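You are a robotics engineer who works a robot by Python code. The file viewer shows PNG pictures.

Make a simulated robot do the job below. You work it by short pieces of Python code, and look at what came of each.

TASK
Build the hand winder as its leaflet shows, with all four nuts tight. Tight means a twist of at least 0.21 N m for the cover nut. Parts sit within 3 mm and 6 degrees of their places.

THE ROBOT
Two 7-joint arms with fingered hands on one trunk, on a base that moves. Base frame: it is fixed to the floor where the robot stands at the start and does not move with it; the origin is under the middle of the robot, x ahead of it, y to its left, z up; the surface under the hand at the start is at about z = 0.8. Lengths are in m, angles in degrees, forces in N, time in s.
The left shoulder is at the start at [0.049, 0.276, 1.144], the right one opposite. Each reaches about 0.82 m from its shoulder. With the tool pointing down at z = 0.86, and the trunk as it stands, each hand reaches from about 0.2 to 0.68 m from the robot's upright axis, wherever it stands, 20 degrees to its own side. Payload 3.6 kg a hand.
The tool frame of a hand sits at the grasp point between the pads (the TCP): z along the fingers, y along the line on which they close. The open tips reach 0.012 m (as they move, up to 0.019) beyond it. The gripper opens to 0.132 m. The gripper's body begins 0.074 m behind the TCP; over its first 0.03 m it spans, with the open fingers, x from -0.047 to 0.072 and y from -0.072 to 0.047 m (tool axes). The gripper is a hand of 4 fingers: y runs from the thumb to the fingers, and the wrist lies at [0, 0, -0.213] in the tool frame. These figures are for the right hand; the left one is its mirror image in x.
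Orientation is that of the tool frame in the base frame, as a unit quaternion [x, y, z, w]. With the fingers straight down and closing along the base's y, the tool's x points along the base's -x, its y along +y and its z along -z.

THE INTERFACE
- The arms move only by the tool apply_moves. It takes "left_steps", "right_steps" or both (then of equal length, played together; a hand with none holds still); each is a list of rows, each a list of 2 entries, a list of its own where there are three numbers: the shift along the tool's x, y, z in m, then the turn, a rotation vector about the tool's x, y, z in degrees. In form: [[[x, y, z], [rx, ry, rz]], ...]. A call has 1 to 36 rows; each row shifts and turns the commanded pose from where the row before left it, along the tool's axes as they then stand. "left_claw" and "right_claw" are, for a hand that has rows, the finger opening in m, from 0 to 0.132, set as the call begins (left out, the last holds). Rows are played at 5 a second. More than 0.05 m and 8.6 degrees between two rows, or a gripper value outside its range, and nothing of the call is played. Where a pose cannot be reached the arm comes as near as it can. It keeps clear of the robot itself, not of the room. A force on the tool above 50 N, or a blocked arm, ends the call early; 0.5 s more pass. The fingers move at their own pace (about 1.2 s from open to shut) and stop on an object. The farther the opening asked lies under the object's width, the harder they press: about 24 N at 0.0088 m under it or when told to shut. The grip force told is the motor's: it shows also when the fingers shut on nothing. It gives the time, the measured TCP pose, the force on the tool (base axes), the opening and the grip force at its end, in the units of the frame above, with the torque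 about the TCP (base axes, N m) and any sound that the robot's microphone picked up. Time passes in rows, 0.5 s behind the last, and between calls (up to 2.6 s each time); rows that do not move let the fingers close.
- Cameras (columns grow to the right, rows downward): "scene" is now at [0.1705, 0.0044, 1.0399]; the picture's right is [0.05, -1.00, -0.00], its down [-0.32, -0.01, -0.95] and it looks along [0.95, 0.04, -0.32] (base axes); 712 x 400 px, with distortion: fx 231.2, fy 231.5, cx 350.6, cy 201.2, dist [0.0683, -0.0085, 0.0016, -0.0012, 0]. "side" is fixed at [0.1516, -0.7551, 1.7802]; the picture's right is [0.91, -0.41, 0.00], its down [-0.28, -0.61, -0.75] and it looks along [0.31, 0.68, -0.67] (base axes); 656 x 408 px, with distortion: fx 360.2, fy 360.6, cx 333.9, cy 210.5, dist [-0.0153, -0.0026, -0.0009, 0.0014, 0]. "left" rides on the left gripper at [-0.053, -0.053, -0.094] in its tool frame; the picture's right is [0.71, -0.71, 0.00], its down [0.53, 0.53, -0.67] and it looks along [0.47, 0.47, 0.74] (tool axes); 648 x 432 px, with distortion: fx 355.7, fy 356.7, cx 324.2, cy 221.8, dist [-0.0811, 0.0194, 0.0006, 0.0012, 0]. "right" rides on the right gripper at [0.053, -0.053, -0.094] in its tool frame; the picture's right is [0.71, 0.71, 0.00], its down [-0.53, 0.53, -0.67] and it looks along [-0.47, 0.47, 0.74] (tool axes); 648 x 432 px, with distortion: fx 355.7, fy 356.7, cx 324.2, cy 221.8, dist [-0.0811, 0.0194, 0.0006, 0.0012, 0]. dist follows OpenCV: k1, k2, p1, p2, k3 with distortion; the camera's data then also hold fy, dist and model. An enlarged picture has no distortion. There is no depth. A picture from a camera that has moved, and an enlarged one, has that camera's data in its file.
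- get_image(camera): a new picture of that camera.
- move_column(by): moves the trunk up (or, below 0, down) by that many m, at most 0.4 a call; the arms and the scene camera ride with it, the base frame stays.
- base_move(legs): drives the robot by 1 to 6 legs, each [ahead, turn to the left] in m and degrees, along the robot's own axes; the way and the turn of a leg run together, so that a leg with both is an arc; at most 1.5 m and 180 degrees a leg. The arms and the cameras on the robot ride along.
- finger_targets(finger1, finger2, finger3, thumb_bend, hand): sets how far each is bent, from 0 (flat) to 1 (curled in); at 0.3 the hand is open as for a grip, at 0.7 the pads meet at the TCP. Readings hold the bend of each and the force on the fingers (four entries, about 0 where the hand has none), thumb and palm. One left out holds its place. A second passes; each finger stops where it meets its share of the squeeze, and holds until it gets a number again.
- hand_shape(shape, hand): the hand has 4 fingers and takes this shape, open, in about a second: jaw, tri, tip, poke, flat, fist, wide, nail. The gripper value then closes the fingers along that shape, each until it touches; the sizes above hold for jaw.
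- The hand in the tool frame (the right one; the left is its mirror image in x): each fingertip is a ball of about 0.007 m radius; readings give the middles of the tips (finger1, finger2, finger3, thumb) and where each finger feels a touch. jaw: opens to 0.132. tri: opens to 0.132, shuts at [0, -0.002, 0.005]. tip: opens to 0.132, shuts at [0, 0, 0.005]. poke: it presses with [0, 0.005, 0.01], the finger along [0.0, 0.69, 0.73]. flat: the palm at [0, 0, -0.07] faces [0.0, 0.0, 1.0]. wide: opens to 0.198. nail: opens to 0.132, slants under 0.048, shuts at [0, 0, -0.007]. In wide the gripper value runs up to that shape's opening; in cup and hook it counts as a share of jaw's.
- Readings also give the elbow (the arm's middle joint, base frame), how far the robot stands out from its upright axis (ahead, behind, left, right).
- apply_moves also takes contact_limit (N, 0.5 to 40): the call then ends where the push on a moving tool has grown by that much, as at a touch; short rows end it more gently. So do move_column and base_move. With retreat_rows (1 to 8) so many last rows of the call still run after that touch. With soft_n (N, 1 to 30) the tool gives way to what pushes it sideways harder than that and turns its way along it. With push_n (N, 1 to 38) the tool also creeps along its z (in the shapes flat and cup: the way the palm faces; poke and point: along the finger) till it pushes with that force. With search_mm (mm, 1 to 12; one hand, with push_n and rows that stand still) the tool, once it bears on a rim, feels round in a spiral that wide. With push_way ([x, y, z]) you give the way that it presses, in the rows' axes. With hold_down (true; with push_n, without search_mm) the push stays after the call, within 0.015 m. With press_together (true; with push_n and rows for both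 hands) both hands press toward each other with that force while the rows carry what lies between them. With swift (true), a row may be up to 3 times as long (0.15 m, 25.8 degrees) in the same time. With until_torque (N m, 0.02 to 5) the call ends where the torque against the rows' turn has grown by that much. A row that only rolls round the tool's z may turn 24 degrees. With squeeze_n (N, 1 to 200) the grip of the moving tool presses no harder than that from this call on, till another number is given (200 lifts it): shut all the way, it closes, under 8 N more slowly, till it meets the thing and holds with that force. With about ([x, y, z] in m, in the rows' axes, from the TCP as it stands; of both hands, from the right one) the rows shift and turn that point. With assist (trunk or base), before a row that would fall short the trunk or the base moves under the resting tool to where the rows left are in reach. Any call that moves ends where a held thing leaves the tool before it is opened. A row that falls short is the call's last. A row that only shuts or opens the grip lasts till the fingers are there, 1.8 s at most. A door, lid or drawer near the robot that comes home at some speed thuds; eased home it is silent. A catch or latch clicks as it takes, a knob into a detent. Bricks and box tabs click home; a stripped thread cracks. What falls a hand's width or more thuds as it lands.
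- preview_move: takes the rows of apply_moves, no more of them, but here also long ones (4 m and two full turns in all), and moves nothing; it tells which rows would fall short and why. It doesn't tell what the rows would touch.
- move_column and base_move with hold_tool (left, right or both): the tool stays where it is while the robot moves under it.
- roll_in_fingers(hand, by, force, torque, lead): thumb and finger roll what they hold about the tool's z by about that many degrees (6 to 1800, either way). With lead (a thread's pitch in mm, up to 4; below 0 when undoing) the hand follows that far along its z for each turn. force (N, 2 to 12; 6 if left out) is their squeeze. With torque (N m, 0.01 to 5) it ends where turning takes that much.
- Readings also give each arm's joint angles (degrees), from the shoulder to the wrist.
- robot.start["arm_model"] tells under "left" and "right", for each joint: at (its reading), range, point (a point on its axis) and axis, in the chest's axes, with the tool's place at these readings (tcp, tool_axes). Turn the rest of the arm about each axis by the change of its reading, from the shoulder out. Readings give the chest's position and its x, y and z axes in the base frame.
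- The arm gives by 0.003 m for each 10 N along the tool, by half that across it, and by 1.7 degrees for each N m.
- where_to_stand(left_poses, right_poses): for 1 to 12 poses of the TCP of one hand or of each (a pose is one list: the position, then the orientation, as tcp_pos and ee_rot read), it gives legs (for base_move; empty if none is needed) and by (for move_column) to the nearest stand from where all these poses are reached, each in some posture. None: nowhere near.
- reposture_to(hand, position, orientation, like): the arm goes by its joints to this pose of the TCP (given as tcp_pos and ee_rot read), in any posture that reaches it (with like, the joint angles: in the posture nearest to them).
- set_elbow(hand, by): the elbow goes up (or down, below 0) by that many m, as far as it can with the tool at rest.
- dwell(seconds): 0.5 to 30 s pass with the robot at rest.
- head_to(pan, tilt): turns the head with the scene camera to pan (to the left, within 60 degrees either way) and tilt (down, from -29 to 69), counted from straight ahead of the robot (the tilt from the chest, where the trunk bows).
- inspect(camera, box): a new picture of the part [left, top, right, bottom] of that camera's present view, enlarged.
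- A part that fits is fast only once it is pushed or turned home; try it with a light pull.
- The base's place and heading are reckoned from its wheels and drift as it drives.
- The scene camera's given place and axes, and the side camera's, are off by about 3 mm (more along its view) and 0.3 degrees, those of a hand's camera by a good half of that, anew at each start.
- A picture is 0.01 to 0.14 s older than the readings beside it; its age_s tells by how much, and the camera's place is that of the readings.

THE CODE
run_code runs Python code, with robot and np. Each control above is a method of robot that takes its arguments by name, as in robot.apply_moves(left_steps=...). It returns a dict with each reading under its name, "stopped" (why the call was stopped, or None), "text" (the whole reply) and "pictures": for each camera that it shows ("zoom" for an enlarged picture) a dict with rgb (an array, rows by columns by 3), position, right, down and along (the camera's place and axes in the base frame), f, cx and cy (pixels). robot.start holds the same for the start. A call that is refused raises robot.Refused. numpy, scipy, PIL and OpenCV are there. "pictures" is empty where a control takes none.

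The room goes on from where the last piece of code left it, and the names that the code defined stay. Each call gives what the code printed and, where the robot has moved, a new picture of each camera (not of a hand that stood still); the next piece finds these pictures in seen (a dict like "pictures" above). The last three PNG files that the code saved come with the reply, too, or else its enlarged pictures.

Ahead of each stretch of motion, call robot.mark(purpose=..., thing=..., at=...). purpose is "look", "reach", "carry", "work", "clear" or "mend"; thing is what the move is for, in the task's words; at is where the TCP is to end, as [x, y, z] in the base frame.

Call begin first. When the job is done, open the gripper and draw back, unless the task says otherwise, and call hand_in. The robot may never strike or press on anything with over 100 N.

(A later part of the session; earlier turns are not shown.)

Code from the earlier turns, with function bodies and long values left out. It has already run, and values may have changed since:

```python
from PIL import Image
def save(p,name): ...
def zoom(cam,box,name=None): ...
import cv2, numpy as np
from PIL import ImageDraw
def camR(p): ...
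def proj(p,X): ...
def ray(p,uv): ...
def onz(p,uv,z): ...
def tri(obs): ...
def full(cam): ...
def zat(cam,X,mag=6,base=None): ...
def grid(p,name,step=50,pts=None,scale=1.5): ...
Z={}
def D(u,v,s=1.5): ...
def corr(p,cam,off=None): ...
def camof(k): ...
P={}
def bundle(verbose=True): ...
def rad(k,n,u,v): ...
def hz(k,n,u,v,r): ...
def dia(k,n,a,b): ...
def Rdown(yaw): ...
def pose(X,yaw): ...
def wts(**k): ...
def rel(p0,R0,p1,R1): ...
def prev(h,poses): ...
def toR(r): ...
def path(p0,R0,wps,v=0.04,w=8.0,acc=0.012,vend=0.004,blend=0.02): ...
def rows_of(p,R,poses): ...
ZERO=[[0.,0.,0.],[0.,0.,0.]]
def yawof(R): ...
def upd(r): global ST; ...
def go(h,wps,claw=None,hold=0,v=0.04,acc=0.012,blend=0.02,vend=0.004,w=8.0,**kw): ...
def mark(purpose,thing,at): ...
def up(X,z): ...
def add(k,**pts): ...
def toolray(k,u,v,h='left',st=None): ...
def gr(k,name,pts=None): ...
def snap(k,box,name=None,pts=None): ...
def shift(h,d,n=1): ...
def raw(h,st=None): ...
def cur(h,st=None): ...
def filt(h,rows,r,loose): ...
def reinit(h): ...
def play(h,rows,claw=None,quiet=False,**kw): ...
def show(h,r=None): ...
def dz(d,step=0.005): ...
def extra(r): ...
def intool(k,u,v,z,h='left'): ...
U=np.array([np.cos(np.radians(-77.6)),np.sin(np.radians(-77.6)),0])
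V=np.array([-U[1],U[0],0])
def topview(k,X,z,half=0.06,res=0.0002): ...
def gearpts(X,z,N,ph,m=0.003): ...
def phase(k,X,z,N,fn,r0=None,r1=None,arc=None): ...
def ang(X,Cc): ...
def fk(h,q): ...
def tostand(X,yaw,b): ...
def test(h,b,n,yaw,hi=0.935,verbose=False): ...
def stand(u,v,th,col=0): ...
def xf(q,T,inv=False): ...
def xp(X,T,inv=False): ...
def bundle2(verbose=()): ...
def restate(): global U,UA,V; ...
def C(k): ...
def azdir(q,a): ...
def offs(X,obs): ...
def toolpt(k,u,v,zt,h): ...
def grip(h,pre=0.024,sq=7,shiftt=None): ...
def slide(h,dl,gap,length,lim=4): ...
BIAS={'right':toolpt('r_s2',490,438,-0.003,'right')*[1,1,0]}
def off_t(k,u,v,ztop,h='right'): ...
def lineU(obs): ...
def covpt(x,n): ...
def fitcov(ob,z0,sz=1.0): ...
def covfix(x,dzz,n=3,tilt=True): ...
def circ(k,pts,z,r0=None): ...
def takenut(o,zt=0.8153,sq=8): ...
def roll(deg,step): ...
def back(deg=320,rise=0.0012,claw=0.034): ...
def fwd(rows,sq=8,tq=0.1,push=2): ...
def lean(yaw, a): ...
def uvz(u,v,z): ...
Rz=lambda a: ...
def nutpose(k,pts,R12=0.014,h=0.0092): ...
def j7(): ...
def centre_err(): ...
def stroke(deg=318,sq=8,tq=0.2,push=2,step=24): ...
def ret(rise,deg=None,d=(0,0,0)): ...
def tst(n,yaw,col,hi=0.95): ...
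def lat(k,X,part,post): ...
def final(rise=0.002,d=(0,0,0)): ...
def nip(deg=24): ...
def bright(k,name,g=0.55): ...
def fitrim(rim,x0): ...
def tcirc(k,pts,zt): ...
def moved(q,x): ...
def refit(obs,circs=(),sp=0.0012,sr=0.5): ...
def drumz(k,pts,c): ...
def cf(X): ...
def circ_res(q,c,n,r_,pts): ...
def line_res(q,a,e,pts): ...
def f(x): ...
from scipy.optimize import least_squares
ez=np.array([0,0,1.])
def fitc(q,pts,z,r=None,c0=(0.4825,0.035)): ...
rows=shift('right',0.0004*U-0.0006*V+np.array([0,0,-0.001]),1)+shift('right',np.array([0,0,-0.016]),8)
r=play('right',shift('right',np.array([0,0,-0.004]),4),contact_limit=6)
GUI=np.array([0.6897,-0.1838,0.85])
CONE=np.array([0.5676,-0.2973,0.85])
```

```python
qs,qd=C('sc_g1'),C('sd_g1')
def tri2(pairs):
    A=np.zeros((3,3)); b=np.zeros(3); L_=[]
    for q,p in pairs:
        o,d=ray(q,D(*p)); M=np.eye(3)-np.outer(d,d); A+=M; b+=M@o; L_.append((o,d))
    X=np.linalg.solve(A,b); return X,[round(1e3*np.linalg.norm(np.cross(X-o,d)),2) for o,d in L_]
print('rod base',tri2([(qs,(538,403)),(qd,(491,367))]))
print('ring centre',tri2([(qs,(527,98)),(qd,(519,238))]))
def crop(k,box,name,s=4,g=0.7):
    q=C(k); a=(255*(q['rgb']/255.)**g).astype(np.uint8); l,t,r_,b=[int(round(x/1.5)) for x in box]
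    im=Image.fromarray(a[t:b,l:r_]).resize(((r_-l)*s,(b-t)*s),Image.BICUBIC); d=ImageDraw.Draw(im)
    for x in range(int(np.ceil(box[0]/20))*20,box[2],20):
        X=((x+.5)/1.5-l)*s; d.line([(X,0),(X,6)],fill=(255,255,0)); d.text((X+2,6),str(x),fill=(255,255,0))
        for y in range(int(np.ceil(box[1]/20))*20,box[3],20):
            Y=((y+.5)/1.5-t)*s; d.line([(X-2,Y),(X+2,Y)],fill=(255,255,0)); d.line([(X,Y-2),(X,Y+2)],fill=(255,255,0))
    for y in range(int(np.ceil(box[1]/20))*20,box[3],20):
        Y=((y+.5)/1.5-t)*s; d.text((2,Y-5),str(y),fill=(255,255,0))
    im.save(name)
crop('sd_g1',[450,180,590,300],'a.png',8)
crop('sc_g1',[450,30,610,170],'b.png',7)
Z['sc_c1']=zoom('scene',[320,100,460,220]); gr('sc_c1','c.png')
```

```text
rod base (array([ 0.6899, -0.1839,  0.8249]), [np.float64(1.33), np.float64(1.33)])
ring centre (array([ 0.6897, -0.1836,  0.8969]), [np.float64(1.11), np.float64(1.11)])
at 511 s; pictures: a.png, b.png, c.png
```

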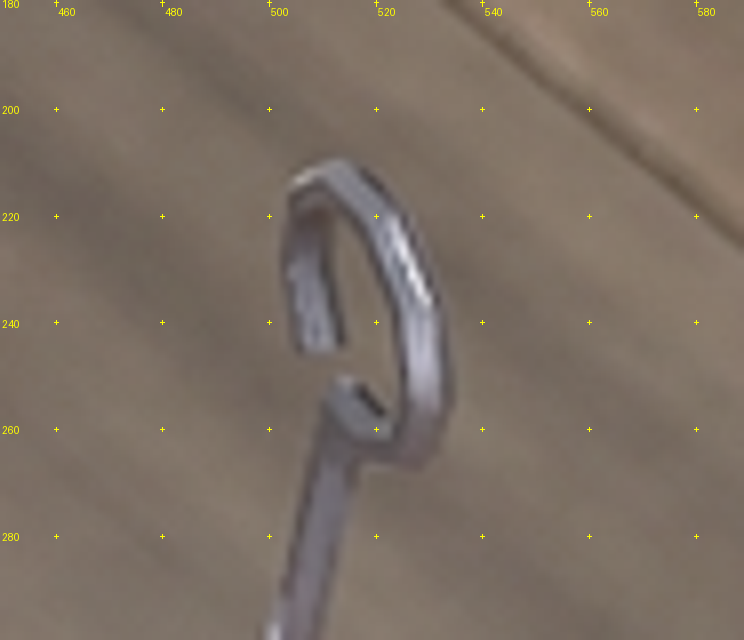

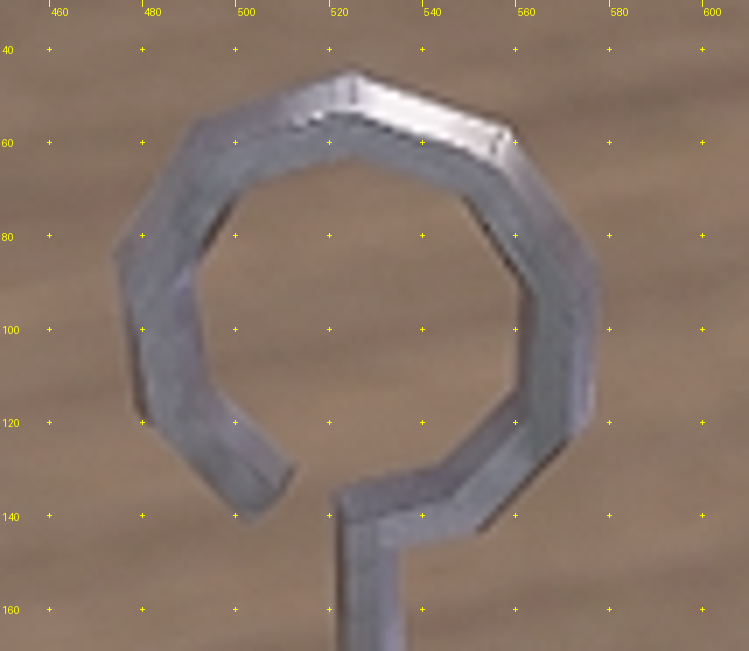

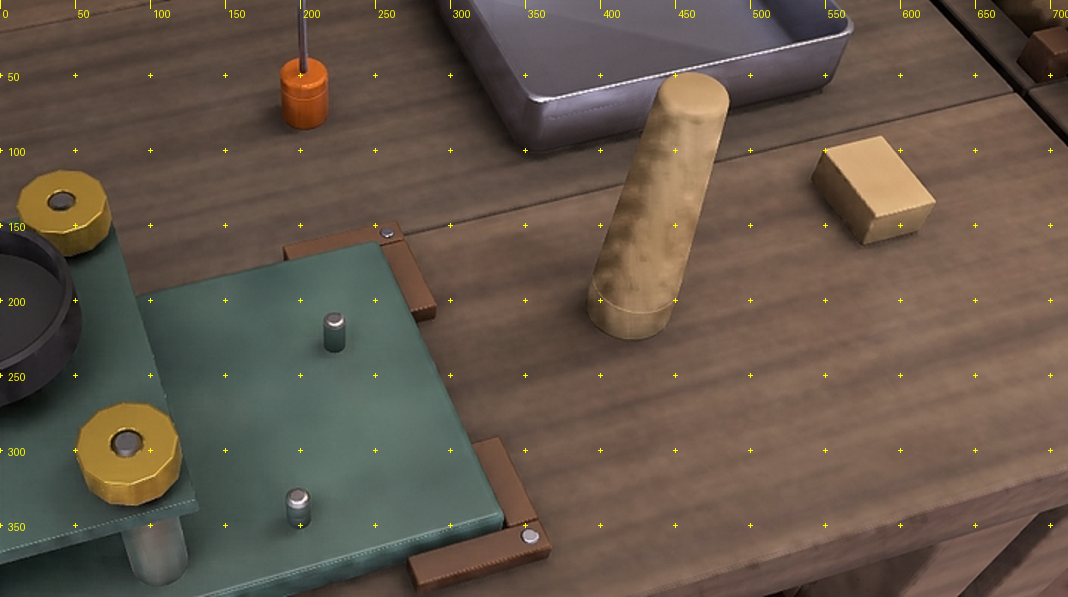

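```python
def ring_fit(q,pts,x0,free_r=True):
    th=np.linspace(0,2*np.pi,361)
    def res(x):
        c=onz(q,D(x[0],x[1]),x0[2]); e=np.array([np.cos(x[2]),np.sin(x[2]),0]); r_=x[3] if free_r else 0.009
        Xs=c+r_*(np.outer(np.cos(th),e)+np.outer(np.sin(th),ez)); uv=(proj(q,Xs)+.5)*1.5-.5
        return [np.min(np.linalg.norm(uv-np.array(p),axis=1)) for p in pts]
    s=least_squares(res,[x0[0],x0[1],np.radians(-78),0.009][:4 if free_r else 3],x_scale=[1,1,0.05,3e-4][:4 if free_r else 3],diff_step=1e-3)
    return s.x[:2],np.degrees(s.x[2]),s.x[3:],np.abs(s.fun).max()
print(ring_fit(qs,[(525,54),(554,64),(570,89),(569,118),(548,137),(528,140),(496,63),(483,87),(487,116),(508,134)],(527,98,0.896)))
print(ring_fit(qd,[(512,213),(522,222),(529,239),(530,255),(526,264),(514,254),(507,217),(506,228),(508,239)],(519,238,0.896),False))
qc=C('sc_c1')
print('guide base top',onz(qs,D(538,403),0.823),onz(qd,D(490,368),0.823))
def fitq(q,pts,z,c0):
    s=least_squares(lambda x:circ_res(q,np.array([x[0],x[1],z]),ez,x[2],pts),[c0[0],c0[1],0.01],x_scale=1e-3); return s.x,np.abs(s.fun).max()
print('guide bottom',fitq(qs,[(497,478),(505,496),(522,505),(540,507),(560,503),(575,492),(581,478)],0.801,GUI))
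print('cone bottom',fitq(qc,[(588,305),(596,325),(612,336),(634,339),(656,333),(669,320)],0.801,CONE))
print('cone top',onz(qc,D(694,96),0.8996))
print('K1',onz(qc,D(297,496),0.8286),'K2',onz(qc,D(335,318),0.8286),'PNR',onz(qc,D(127,442),0.8825),'PFR',onz(qc,D(61,201),0.8825))
print(P)
for k in ['K1','K2','PNR','PFR']: print(k,np.array(P[k])[:2]@U[:2],np.array(P[k])[:2]@V[:2])
```

```text
(array([527.0258,  97.8414]), np.float64(-100.82385728554533), array([0.009]), np.float64(1.212116001094777))
(array([518.1022, 238.4357]), np.float64(-97.62441746597871), array([], dtype=float64), np.float64(0.5275850921809444))
guide base top [ 0.6941 -0.1834  0.823 ] [ 0.6892 -0.1843  0.823 ]
guide bottom (array([ 0.695 , -0.1831,  0.01  ]), np.float64(0.10759569533022421))
cone bottom (array([ 0.5693, -0.2977,  0.0155]), np.float64(0.36067044257256237))
cone top [ 0.5687 -0.2972  0.8996]
K1 [ 0.4795 -0.1648  0.8286] K2 [ 0.5514 -0.1837  0.8286] PNR [ 0.467  -0.1199  0.8825] PFR [ 0.5602 -0.0995  0.8825]
{'PNL': array([0.4261, 0.0689, 0.8808]), 'PFL': array([0.52  , 0.0893, 0.8808]), 'A1': array([0.4825, 0.035 , 0.8482]), 'A2': array([ 0.4956, -0.0263,  0.8685]), 'A3': array([ 0.5071, -0.079 ,  0.8483]), 'PNR': array([ 0.4666, -0.1195,  0.8808]), 'PFR': array([ 0.5603, -0.0991,  0.8808]), 'K1': array([ 0.4785, -0.165 ,  0.8286]), 'K2': array([ 0.5499, -0.1832,  0.8285]), 'W1': array([0.4072, 0.2439, 0.8185]), 'W2': array([0.3951, 0.3042, 0.8185]), 'W3': array([0.3881, 0.344 , 0.8105]), 'RED': array([0.4194, 0.181 , 0.8145]), 'GW': array([0.5413, 0.263 , 0.8338]), 'GB': array([0.5257, 0.37  , 0.8638]), 'GY': array([0.5293, 0.174 , 0.8638]), 'BC': array([0.3896, 0.1376, 0.8057]), 'S1': array([ 0.5953, -0.0073,  0.8466]), 'S2': array([ 0.6557, -0.0281,  0.8466]), 'S3': array([ 0.7854,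 -0.0801,  0.8467]), 'S4': array([ 0.8319, -0.1356,  0.8467]), 'N1': array([ 0.8545, -0.0632,  0.8162]), 'N2': array([ 0.7476, -0.1107,  0.8161]), 'N3': array([ 0.5085, -0.302 ,  0.8161]), 'N4': array([ 0.5532, -0.4315,  0.8162]), 'HNL': array([ 0.7951, -0.1985,  0.807 ]), 'HFL': array([ 0.8861, -0.1696,  0.807 ]), 'HNR': array([ 0.8532, -0.3821,  0.807 ]), 'HFR': array([ 0.9442, -0.3529,  0.807 ]), 'H1': array([ 0.8542, -0.2269,  0.807 ]), 'H3': array([ 0.8891, -0.338 ,  0.807 ]), 'CONE': array([ 0.5676, -0.2973,  0.8996]), 'CRK': array([ 0.6134, -0.407 ,  0.8598]), 'CRH': array([ 0.6233, -0.4552,  0.8228]), 'GUI': array([ 0.6897, -0.1838,  0.8233]), 'RNR': array([ 0.468 , -0.2398,  0.8091]), 'RFR': array([ 0.6084, -0.2097,  0.8091]), 'RNL': array([0.3973, 0.0891, 0.8091]), 'DRM': array([0.6103, 0.0727, 0.8287])}
K1 0.26161935097006034 0.43328779220272307
K2 0.2944503709328941 0.4992732405738881
PNR 0.21471294833660404 0.43113739137332646
PFR 0.21436618392285212 0.5271125495018514
at 511 s; pictures: none, as the robot has not moved
```

```python
qf=seen['scene']
for nm,px,z in [('leaflet br',(260,121),0.801),('leaflet b mid',(205,134),0.801),('tray l near',(386,131),0.801),('tray l near top',(387,122),0.826),('tray l far top',(370,88),0.826),('block',(458,133),0.815)]:
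    X=onz(qf,px,z); print(nm,X,'u %.3f v %.3f'%(X@U,X@V))
G=np.array([0.6897,-0.1838,0]); K1=np.array([0.4785,-0.165,0]); K2=np.array([0.5499,-0.1832,0]); CO=np.array([0.5676,-0.2973,0])
p,R=cur('right')
prev('right',[(up(p,0.95),R),(up(G,0.94),216),(up(G,0.858),216),(up(G,0.91),216),(up(K1,0.90),237),(up(K1,0.871),237),(up(K1,0.95),237),(up(CO,0.93),237),(up(CO,0.885),237),(up(CO,0.93),237),(up(K2,0.93),215),(up(K2,0.897),215)])
```

```text
leaflet br [ 0.7114 -0.0073  0.801 ] u 0.156 v 0.694
leaflet b mid [0.6794 0.0957 0.801 ] u 0.049 v 0.684
tray l near [ 0.6576 -0.2694  0.801 ] u 0.401 v 0.587
tray l near top [ 0.6549 -0.2676  0.826 ] u 0.399 v 0.584
tray l far top [ 0.7683 -0.2493  0.826 ] u 0.405 v 0.699
block [ 0.6212 -0.4031  0.815 ] u 0.524 v 0.523
at 511 s; pictures: scene, side
```

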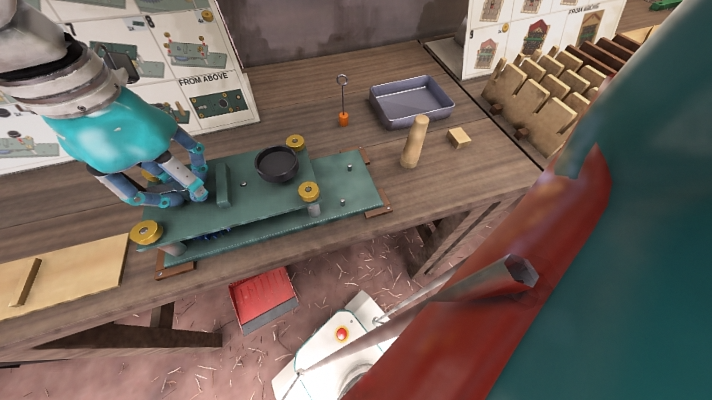

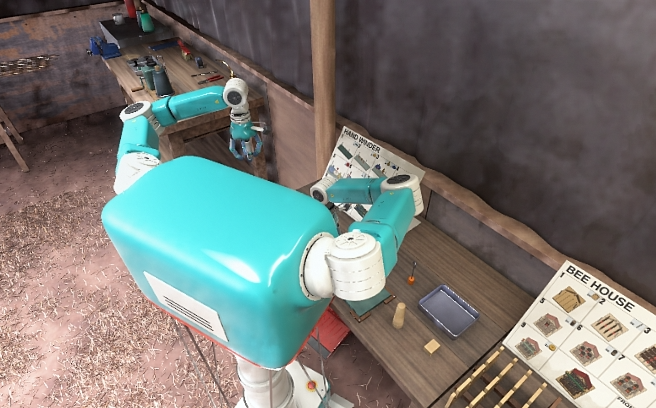

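```python
print(prev('right',[(up(p,0.95),R),(up(G,0.94),216),(up(G,0.858),216),(up(G,0.91),216),(up(K1,0.90),237),(up(K1,0.871),237),(up(K1,0.95),237),(up(CO,0.93),237),(up(CO,0.885),237),(up(CO,0.93),237),(up(K2,0.93),215),(up(K2,0.897),215)]))
print(G@U,G@V)
```

```text
every row is in reach
right fingertips at the last pose, as now bent (base frame): [[0.563, -0.173, 0.891], [0.559, -0.198, 0.89], [0.537, -0.191, 0.891], [0.542, -0.172, 0.89]]
0.3243197735719443 0.6358342665115201
at 511 s; pictures: scene, side
```

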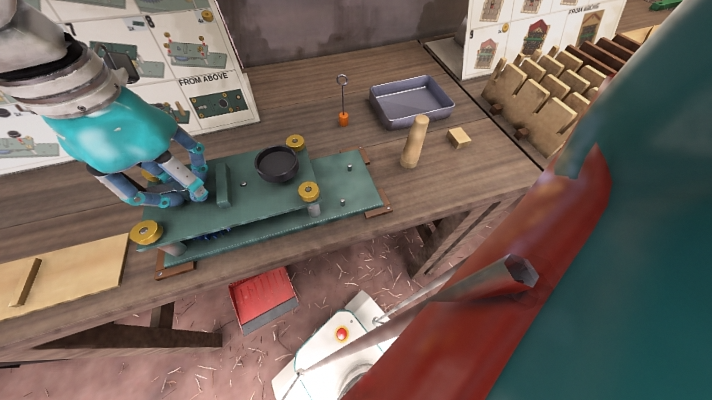

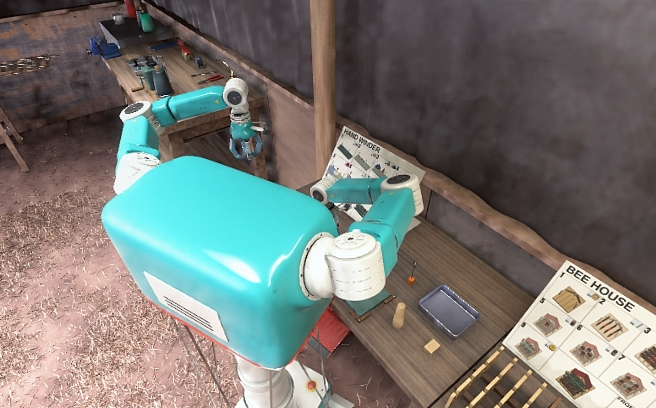

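```python
p,R=cur('right')
mark('clear','crank',up(p,0.93))
r=play('right',[ZERO,ZERO]+shift('right',np.array([0,0,0.002]),1),claw=0.036)
if not r['stopped']:
    p,R=cur('right'); Gt=G+np.array([0.0015,-0.001,0])
    mark('reach','thread guide',up(Gt,0.858))
    r=go('right',[(up(p,0.945),R),(up(Gt,0.945),216),(up(Gt,0.928),216)],v=0.035,acc=0.008,blend=0.02)
snap('r_g2',[220,70,430,280],'a.png')
Z['sc_g2']=zat('scene',up(G,0.87),6); gr('sc_g2','b.png')
Z['sc_ck11']=zat('scene',[0.475,0.05,0.89],6); gr('sc_ck11','c.png')
```

```text
right t 512.6 read [0.483  0.0386 0.8856] est [0.4831 0.0374 0.8869] yaw 147.4 zax [-0.0136 -0.0252] F [0.6, -0.4, 0.2] M [0.02, -0.02, -0.02] w 0.0359 grip 0.0 stopped: None
   tips [[0.0247, -0.0006, 0.0051], [-0.0002, 0.0249, 0.0045], [-0.0233, 0.0005, 0.0051], [-0.0003, -0.0249, 0.0046]] ff [0.0, 0.0, 0.0, 0.1, 0.0, 0.0] q [79.5, 15.3, -95.7, 80.4, -96.3, 66.9, 61.5]
right t 516.0 read [ 0.6894 -0.186   0.9264] est [ 0.6902 -0.1855  0.927 ] yaw -144.1 zax [-0.0013 -0.0025] F [0.3, -0.2, -0.8] M [0.01, 0.02, -0.01] w 0.0359 grip 0.0 stopped: None
   tips [[0.0247, -0.0006, 0.0051], [-0.0002, 0.0249, 0.0045], [-0.0233, 0.0005, 0.0051], [-0.0003, -0.0249, 0.0046]] ff [0.0, 0.0, 0.0, 0.0, 0.0, 0.0] q [76.6, 63.7, -99.0, 102.6, -93.5, 59.5, -34.5]
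at 516 s; pictures: scene, right, side, a.png, b.png, c.png
```

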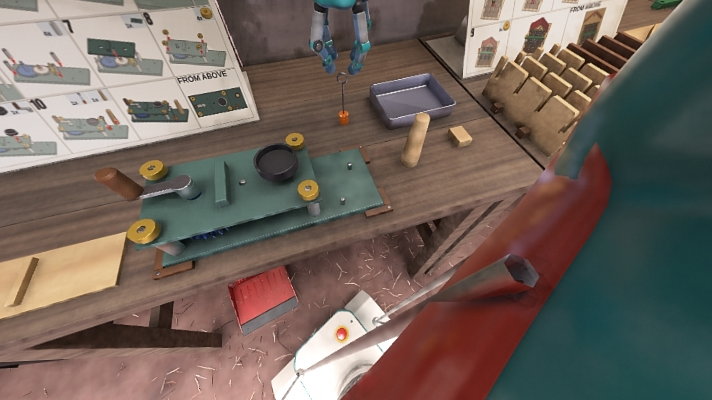

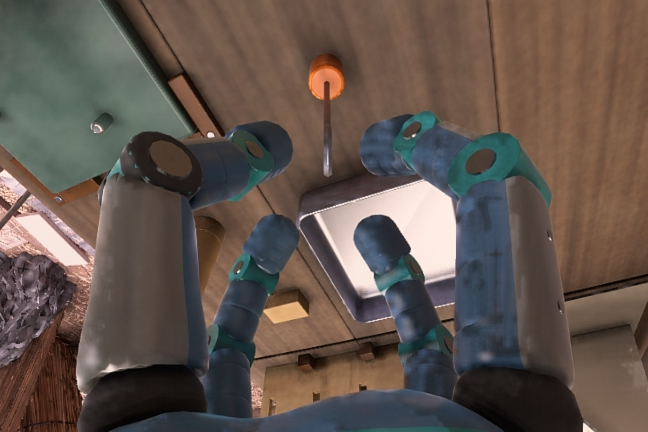

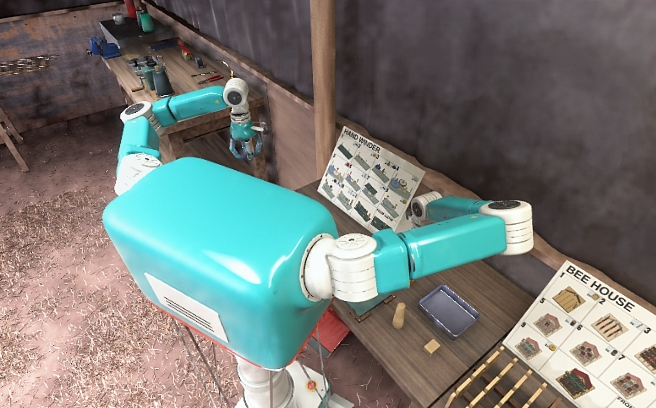

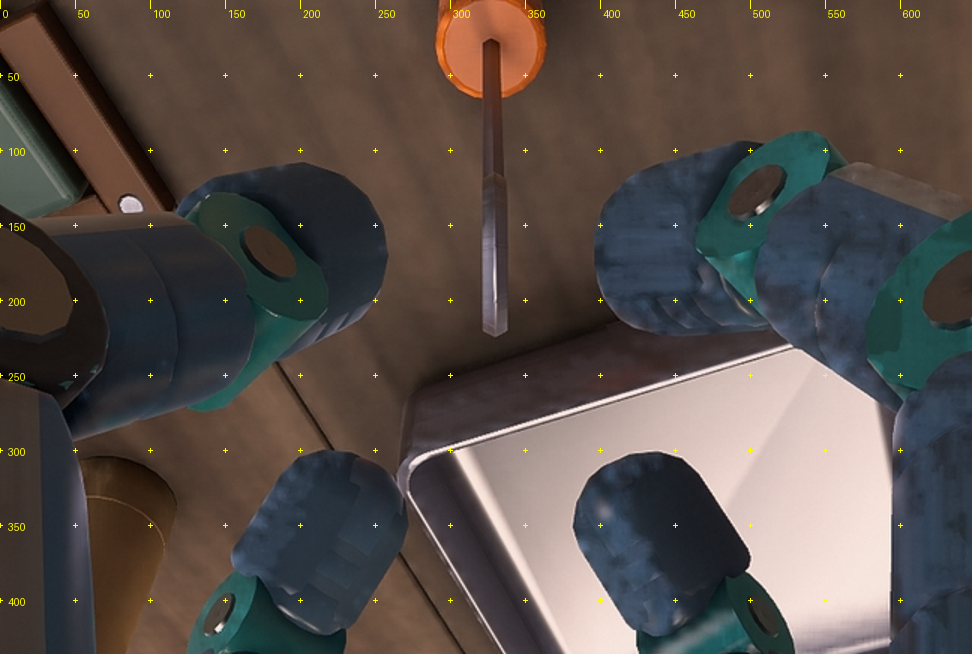

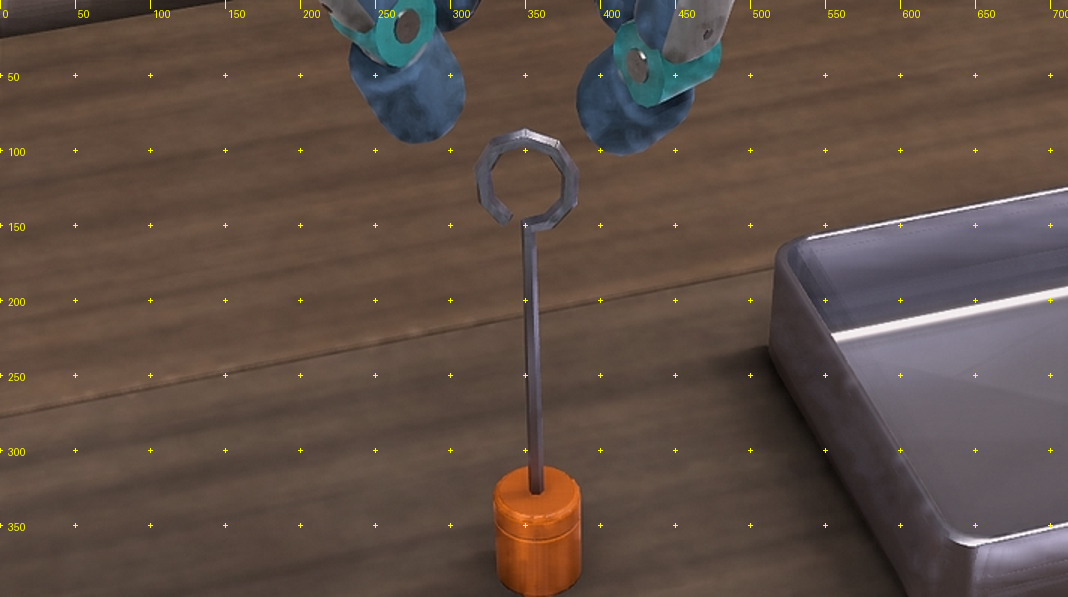

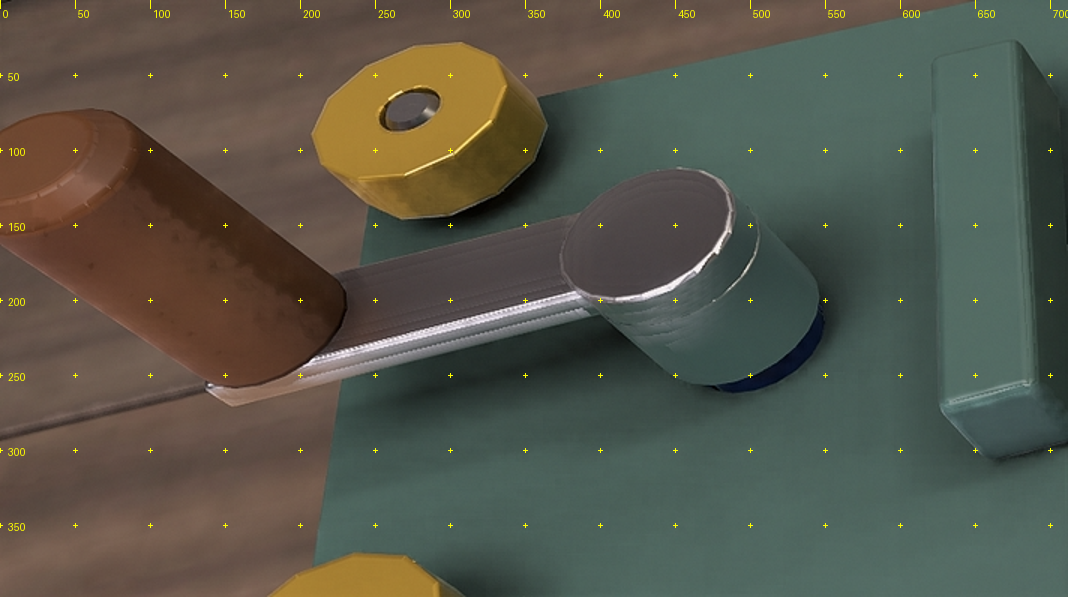

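```python
print(BIAS)
print(off_t('r_g2',491,40,0.823))
Z['sc_lf9']=zoom('scene',[0,95,120,175]); gr('sc_lf9','a.png')
Z['sc_lf11']=zoom('scene',[115,75,255,145]); gr('sc_lf11','b.png')
q=C('sc_ck11')
print('hub top',fitq(q,[(562,255),(580,212),(625,177),(680,167),(720,182),(734,215),(715,262),(670,293),(615,300),(575,287)],0.893,(0.4825,0.035)))
a=onz(q,D(345,272),0.889); b=onz(q,D(575,215),0.889); c=onz(q,D(315,357),0.889); d=onz(q,D(575,291),0.889)
print('arm az',np.degrees(np.arctan2(*(b-a)[1::-1])),np.degrees(np.arctan2(*(d-c)[1::-1])))
a=onz(q,D(945,403),0.88); b=onz(q,D(933,62),0.88); print('rib az',np.degrees(np.arctan2(*(b-a)[1::-1])))
```

```text
{'right': array([-0.0006,  0.0012, -0.    ])}
[ 0.0022 -0.0011  0.104 ]
hub top (array([0.483 , 0.036 , 0.0119]), np.float64(0.5897296404043708))
arm az -76.17603789488717 -76.16225959240792
rib az 12.809933797623493
at 516 s; pictures: a.png, b.png
```

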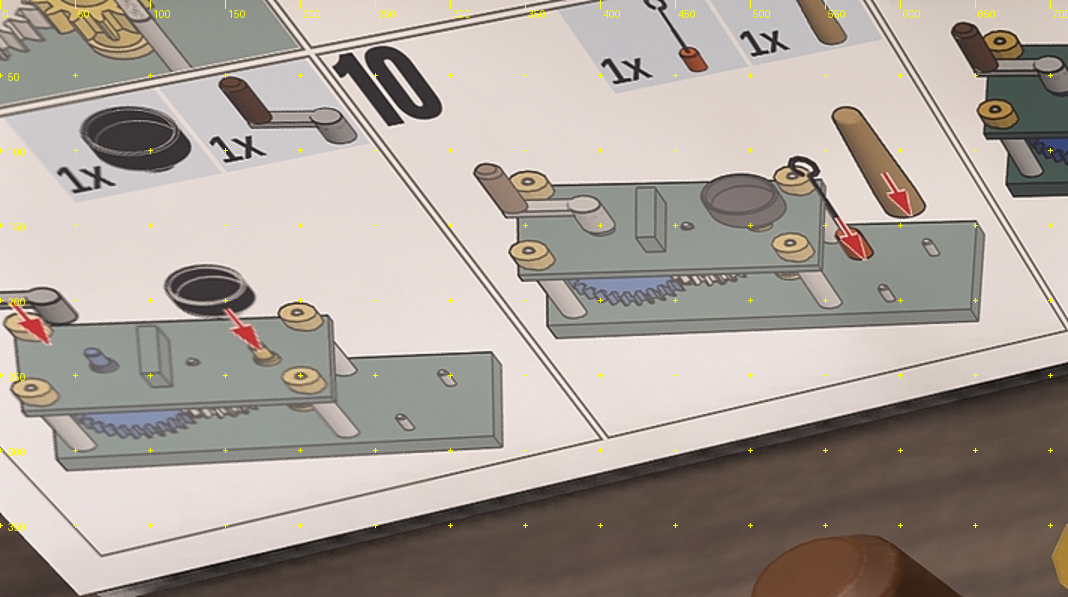

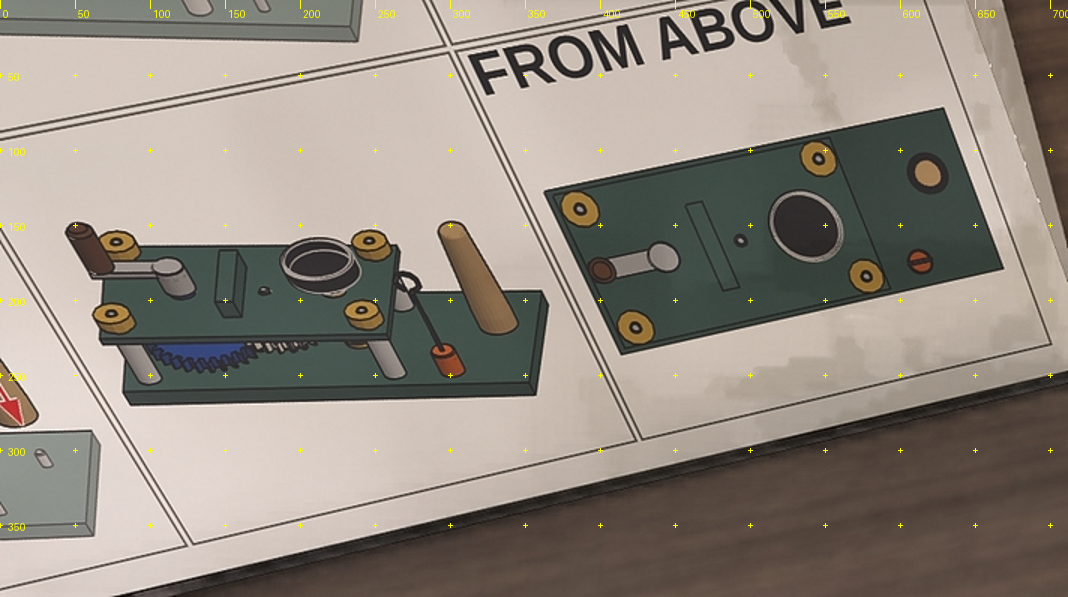

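```python
p,R=cur('right')
d=R.apply([0.0018,-0.0008,0]); T=p+np.array([d[0],d[1],0])
r=go('right',[(up(T,0.91),216),(up(T,0.858),216)],claw=0.030,v=0.015,acc=0.005,blend=0.005)
snap('r_g3',[220,70,430,280],'a.png')
Z['sc_g3']=zat('scene',up(G,0.86),6); gr('sc_g3','b.png')
```

```text
right t 517.9 read [ 0.6913 -0.1845  0.8573] est [ 0.6912 -0.1841  0.8577] yaw -144.1 zax [ 0.0006 -0.0019] F [0.7, -0.2, 0.5] M [0.01, -0.02, -0.01] w 0.0311 grip 0.1 stopped: None
   tips [[0.0214, 0.0, 0.0054], [0.0005, 0.0223, 0.0052], [-0.0213, 0.0005, 0.0043], [-0.0003, -0.0221, 0.0046]] ff [0.1, 0.0, 0.0, 0.1, 0.1, 0.1] q [68.7, 56.2, -100.4, 93.0, -98.6, 53.3, -35.1]
at 518 s; pictures: scene, right, side, a.png, b.png
```

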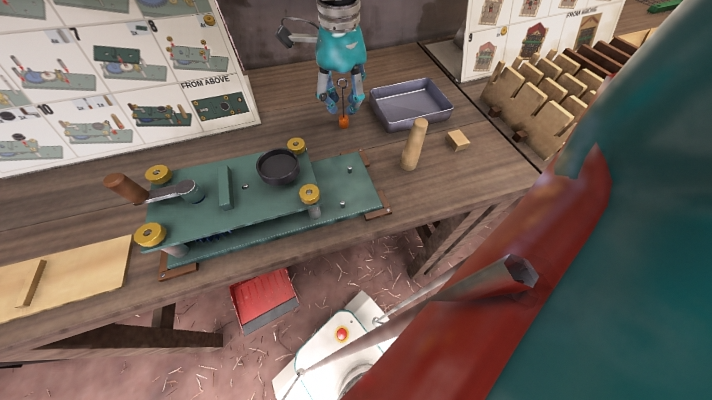

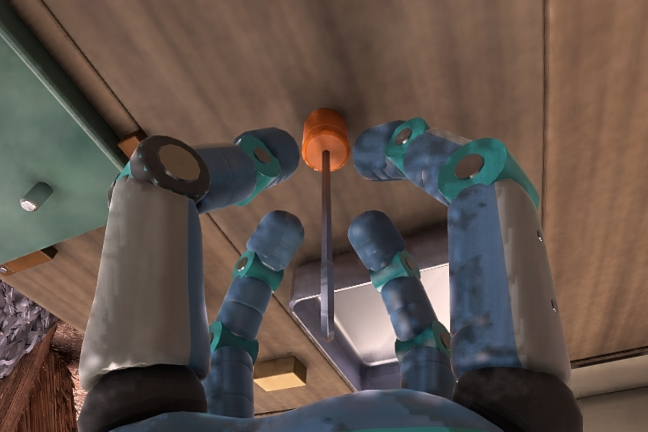

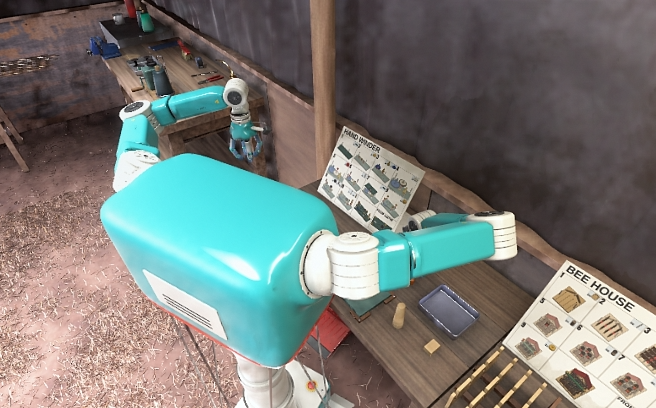

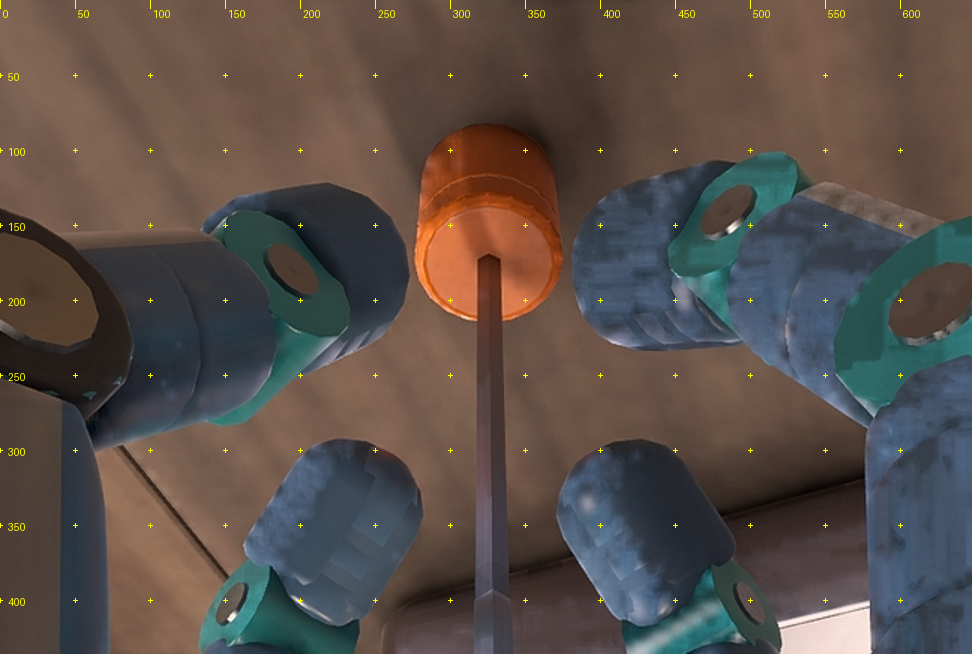

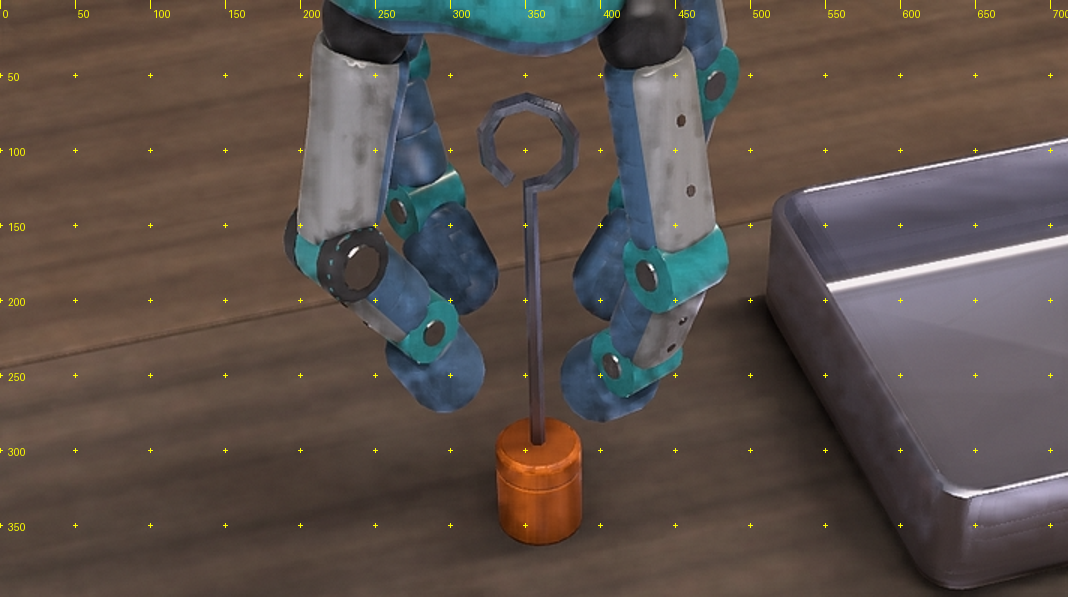

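```python
d=-0.0013*np.array([np.cos(np.radians(81)),np.sin(np.radians(81)),0])
r=play('right',shift('right',d,1)+[ZERO]*6,claw=0.0,squeeze_n=7)
snap('r_g4',[220,70,430,280],'a.png')
Z['sc_g4']=zat('scene',up(G,0.86),6); gr('sc_g4','b.png')
```

```text
right t 519.8 read [ 0.692  -0.1865  0.8583] est [ 0.6913 -0.1857  0.8579] yaw -144.3 zax [ 0.0006 -0.0019] F [-0.8, -0.7, -0.8] M [0.0, 0.03, 0.01] w 0.0 grip 6.6 stopped: None
   tips [[0.0064, 0.0, 0.0065], [0.0001, 0.0047, 0.0056], [-0.0057, 0.0003, 0.006], [0.0003, -0.0076, 0.0055]] ff [7.7, 5.7, 7.5, 0.0, 6.9, 0.0] q [68.6, 56.5, -100.4, 93.3, -98.7, 53.2, -35.1]
at 520 s; pictures: scene, right, side, a.png, b.png
```

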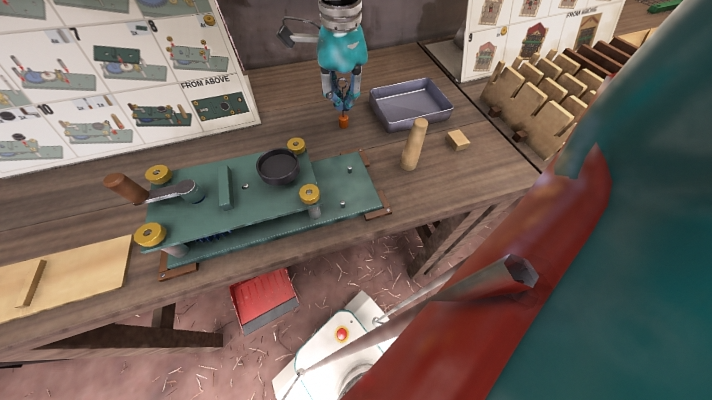

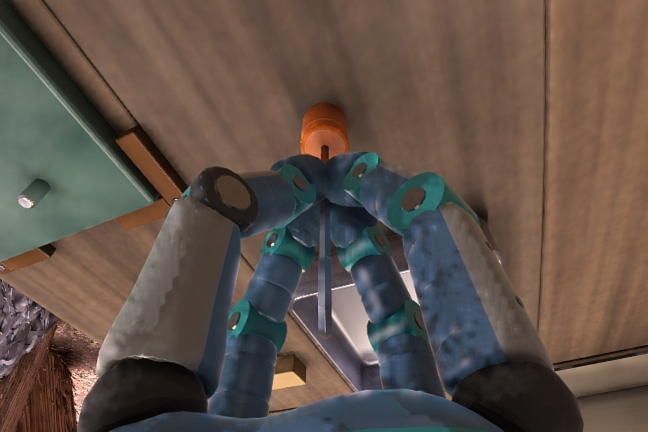

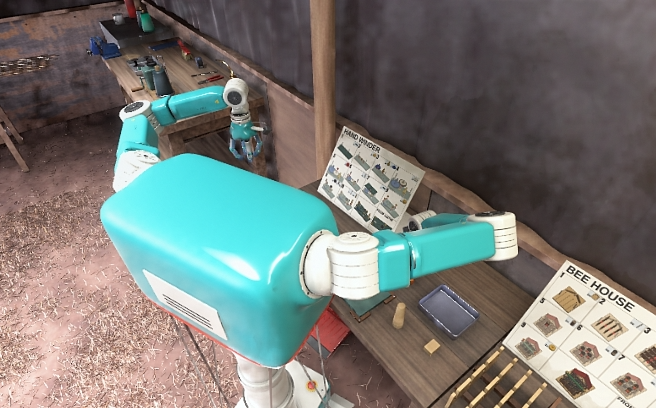

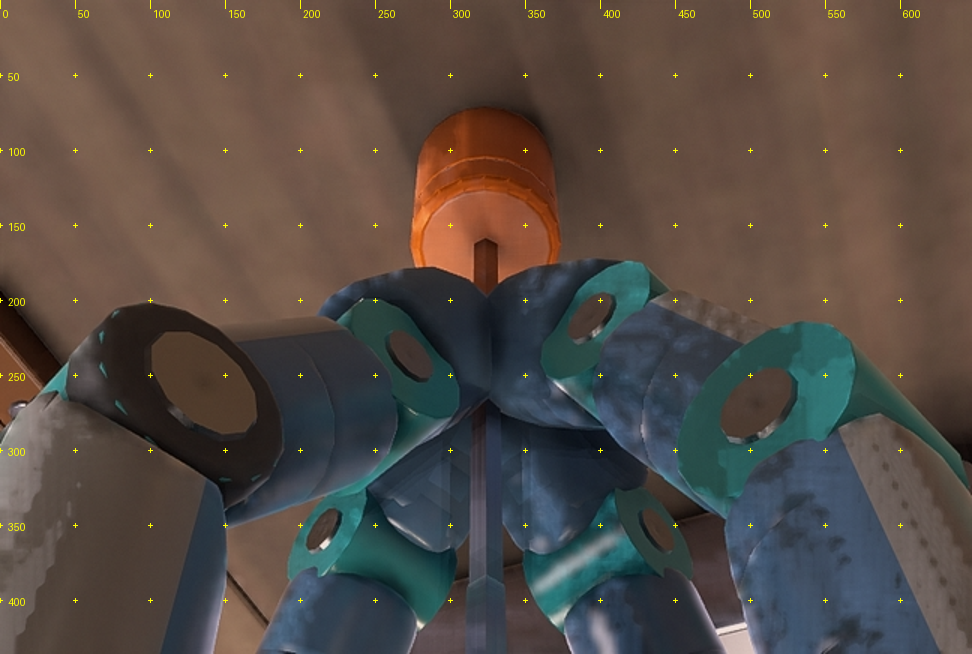

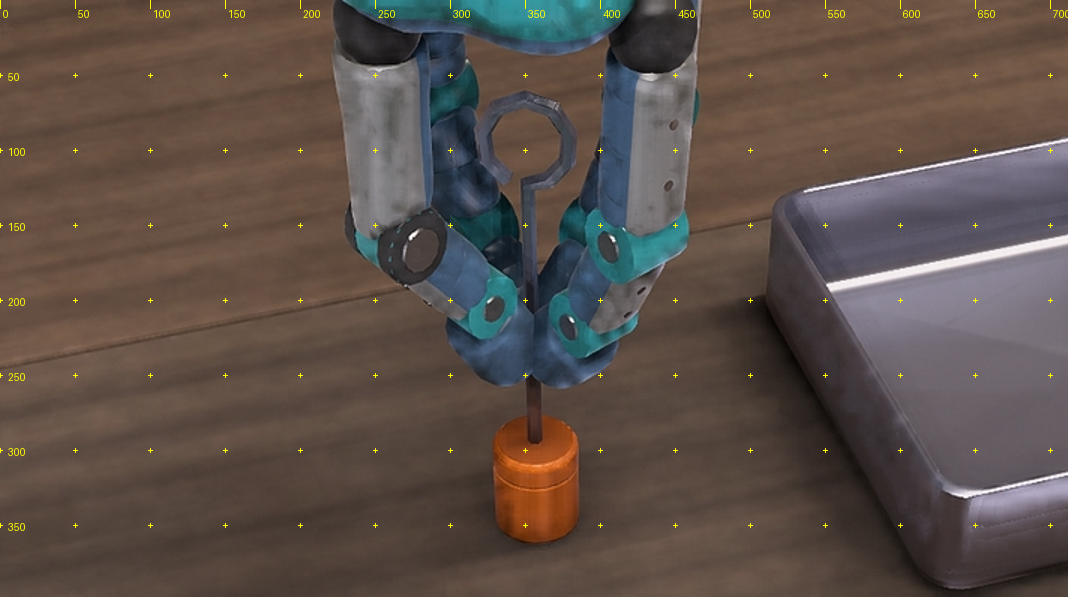

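```python
K1t=K1+np.array([0.0012,-0.0009,0])
mark('carry','thread guide',up(K1t,0.8715))
p,R=cur('right')
r=go('right',[(up(p,0.898),216)],v=0.012,acc=0.003,vend=0.002,squeeze_n=10)
snap('r_g5',[220,70,430,280],'a.png')
Z['sc_g5']=zat('scene',up(G,0.89),6); gr('sc_g5','b.png')
```

```text
right t 521.7 read [ 0.6911 -0.1851  0.899 ] est [ 0.6912 -0.1855  0.8982] yaw -144.3 zax [0. 0.] F [0.9, 0.0, -0.6] M [0.0, 0.0, 0.0] w 0.0 grip 9.8 stopped: None
   tips [[0.0064, 0.0, 0.0065], [0.0001, 0.0047, 0.0056], [-0.0057, 0.0003, 0.006], [0.001, -0.0073, 0.0047]] ff [10.0, 8.1, 9.0, 0.0, 10.2, 0.1] q [72.2, 60.4, -99.0, 98.4, -96.5, 56.9, -34.7]
at 522 s; pictures: scene, right, side, a.png, b.png
```

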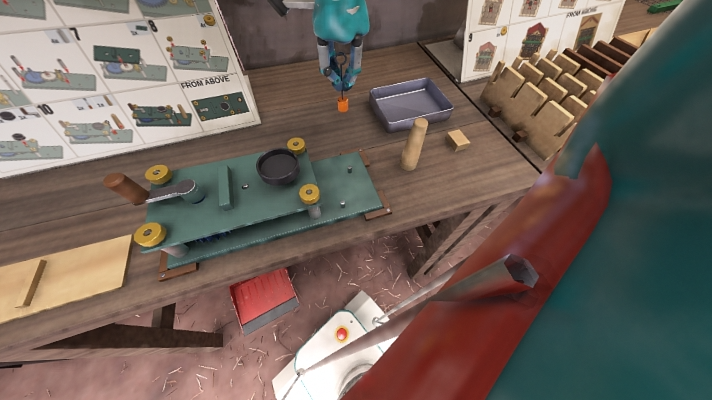

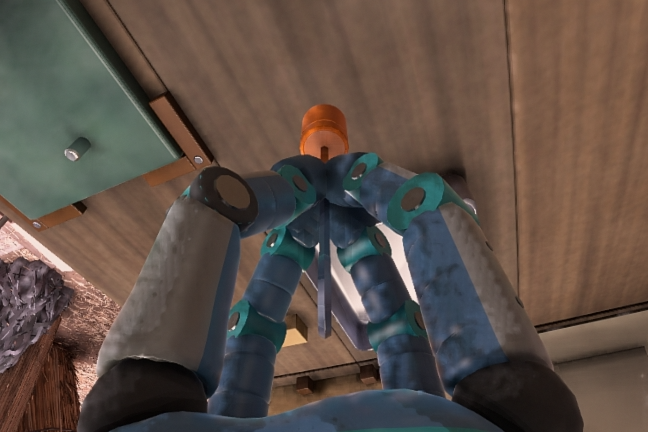

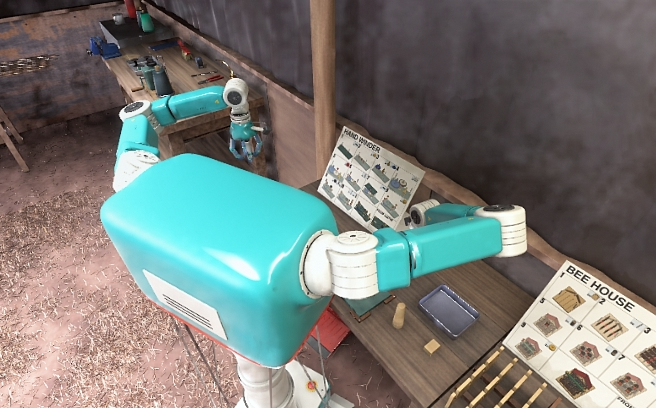

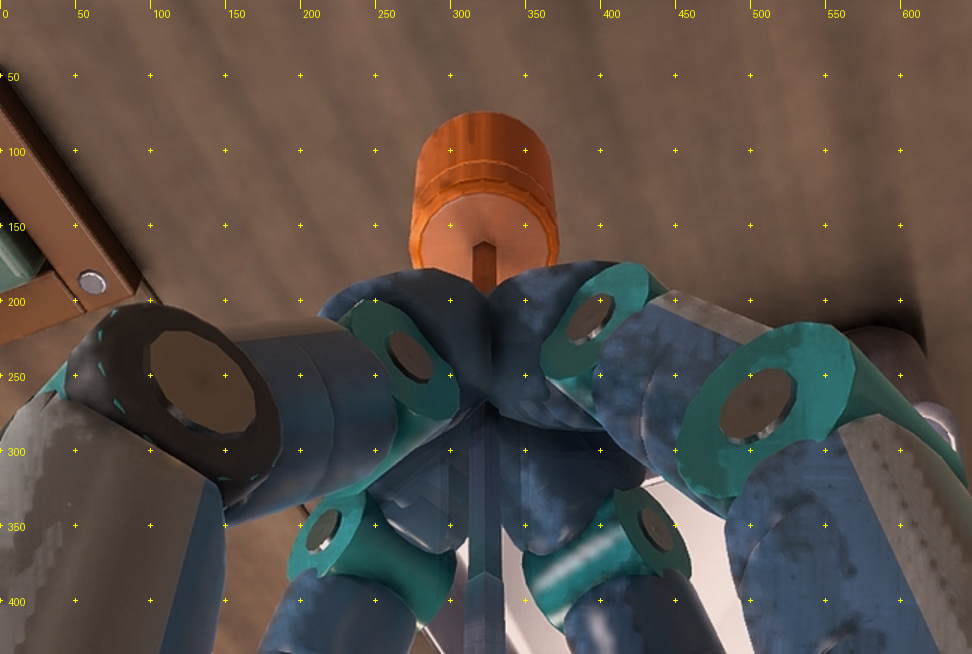

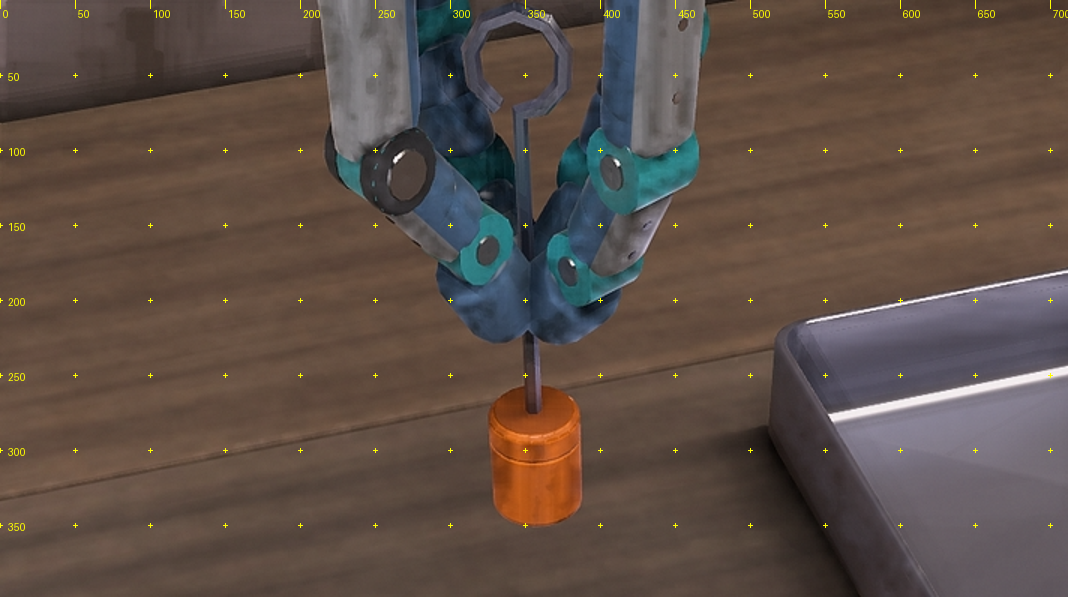

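```python
r=go('right',[(up(K1t,0.903),237.1),(up(K1t,0.8905),237.1)],v=0.025,acc=0.005,blend=0.012,vend=0.003)
snap('r_g6',[220,70,430,280],'a.png')
Z['sc_g6']=zat('scene',up(K1,0.865),6); gr('sc_g6','b.png')
```

```text
right t 525.2 read [ 0.4794 -0.1658  0.8906] est [ 0.4796 -0.1659  0.8905] yaw -122.9 zax [ 0.0019 -0.0035] F [-0.1, 0.3, 0.0] M [-0.01, 0.01, -0.01] w 0.0 grip 9.8 stopped: None
   tips [[0.0058, -0.0005, 0.0047], [0.0001, 0.0047, 0.0056], [-0.0057, 0.0003, 0.006], [0.001, -0.0073, 0.0047]] ff [11.2, 6.6, 9.9, 0.1, 9.9, 0.1] q [71.4, 45.3, -102.2, 126.7, -119.8, 67.0, -7.6]
at 525 s; pictures: scene, right, side, a.png, b.png
```

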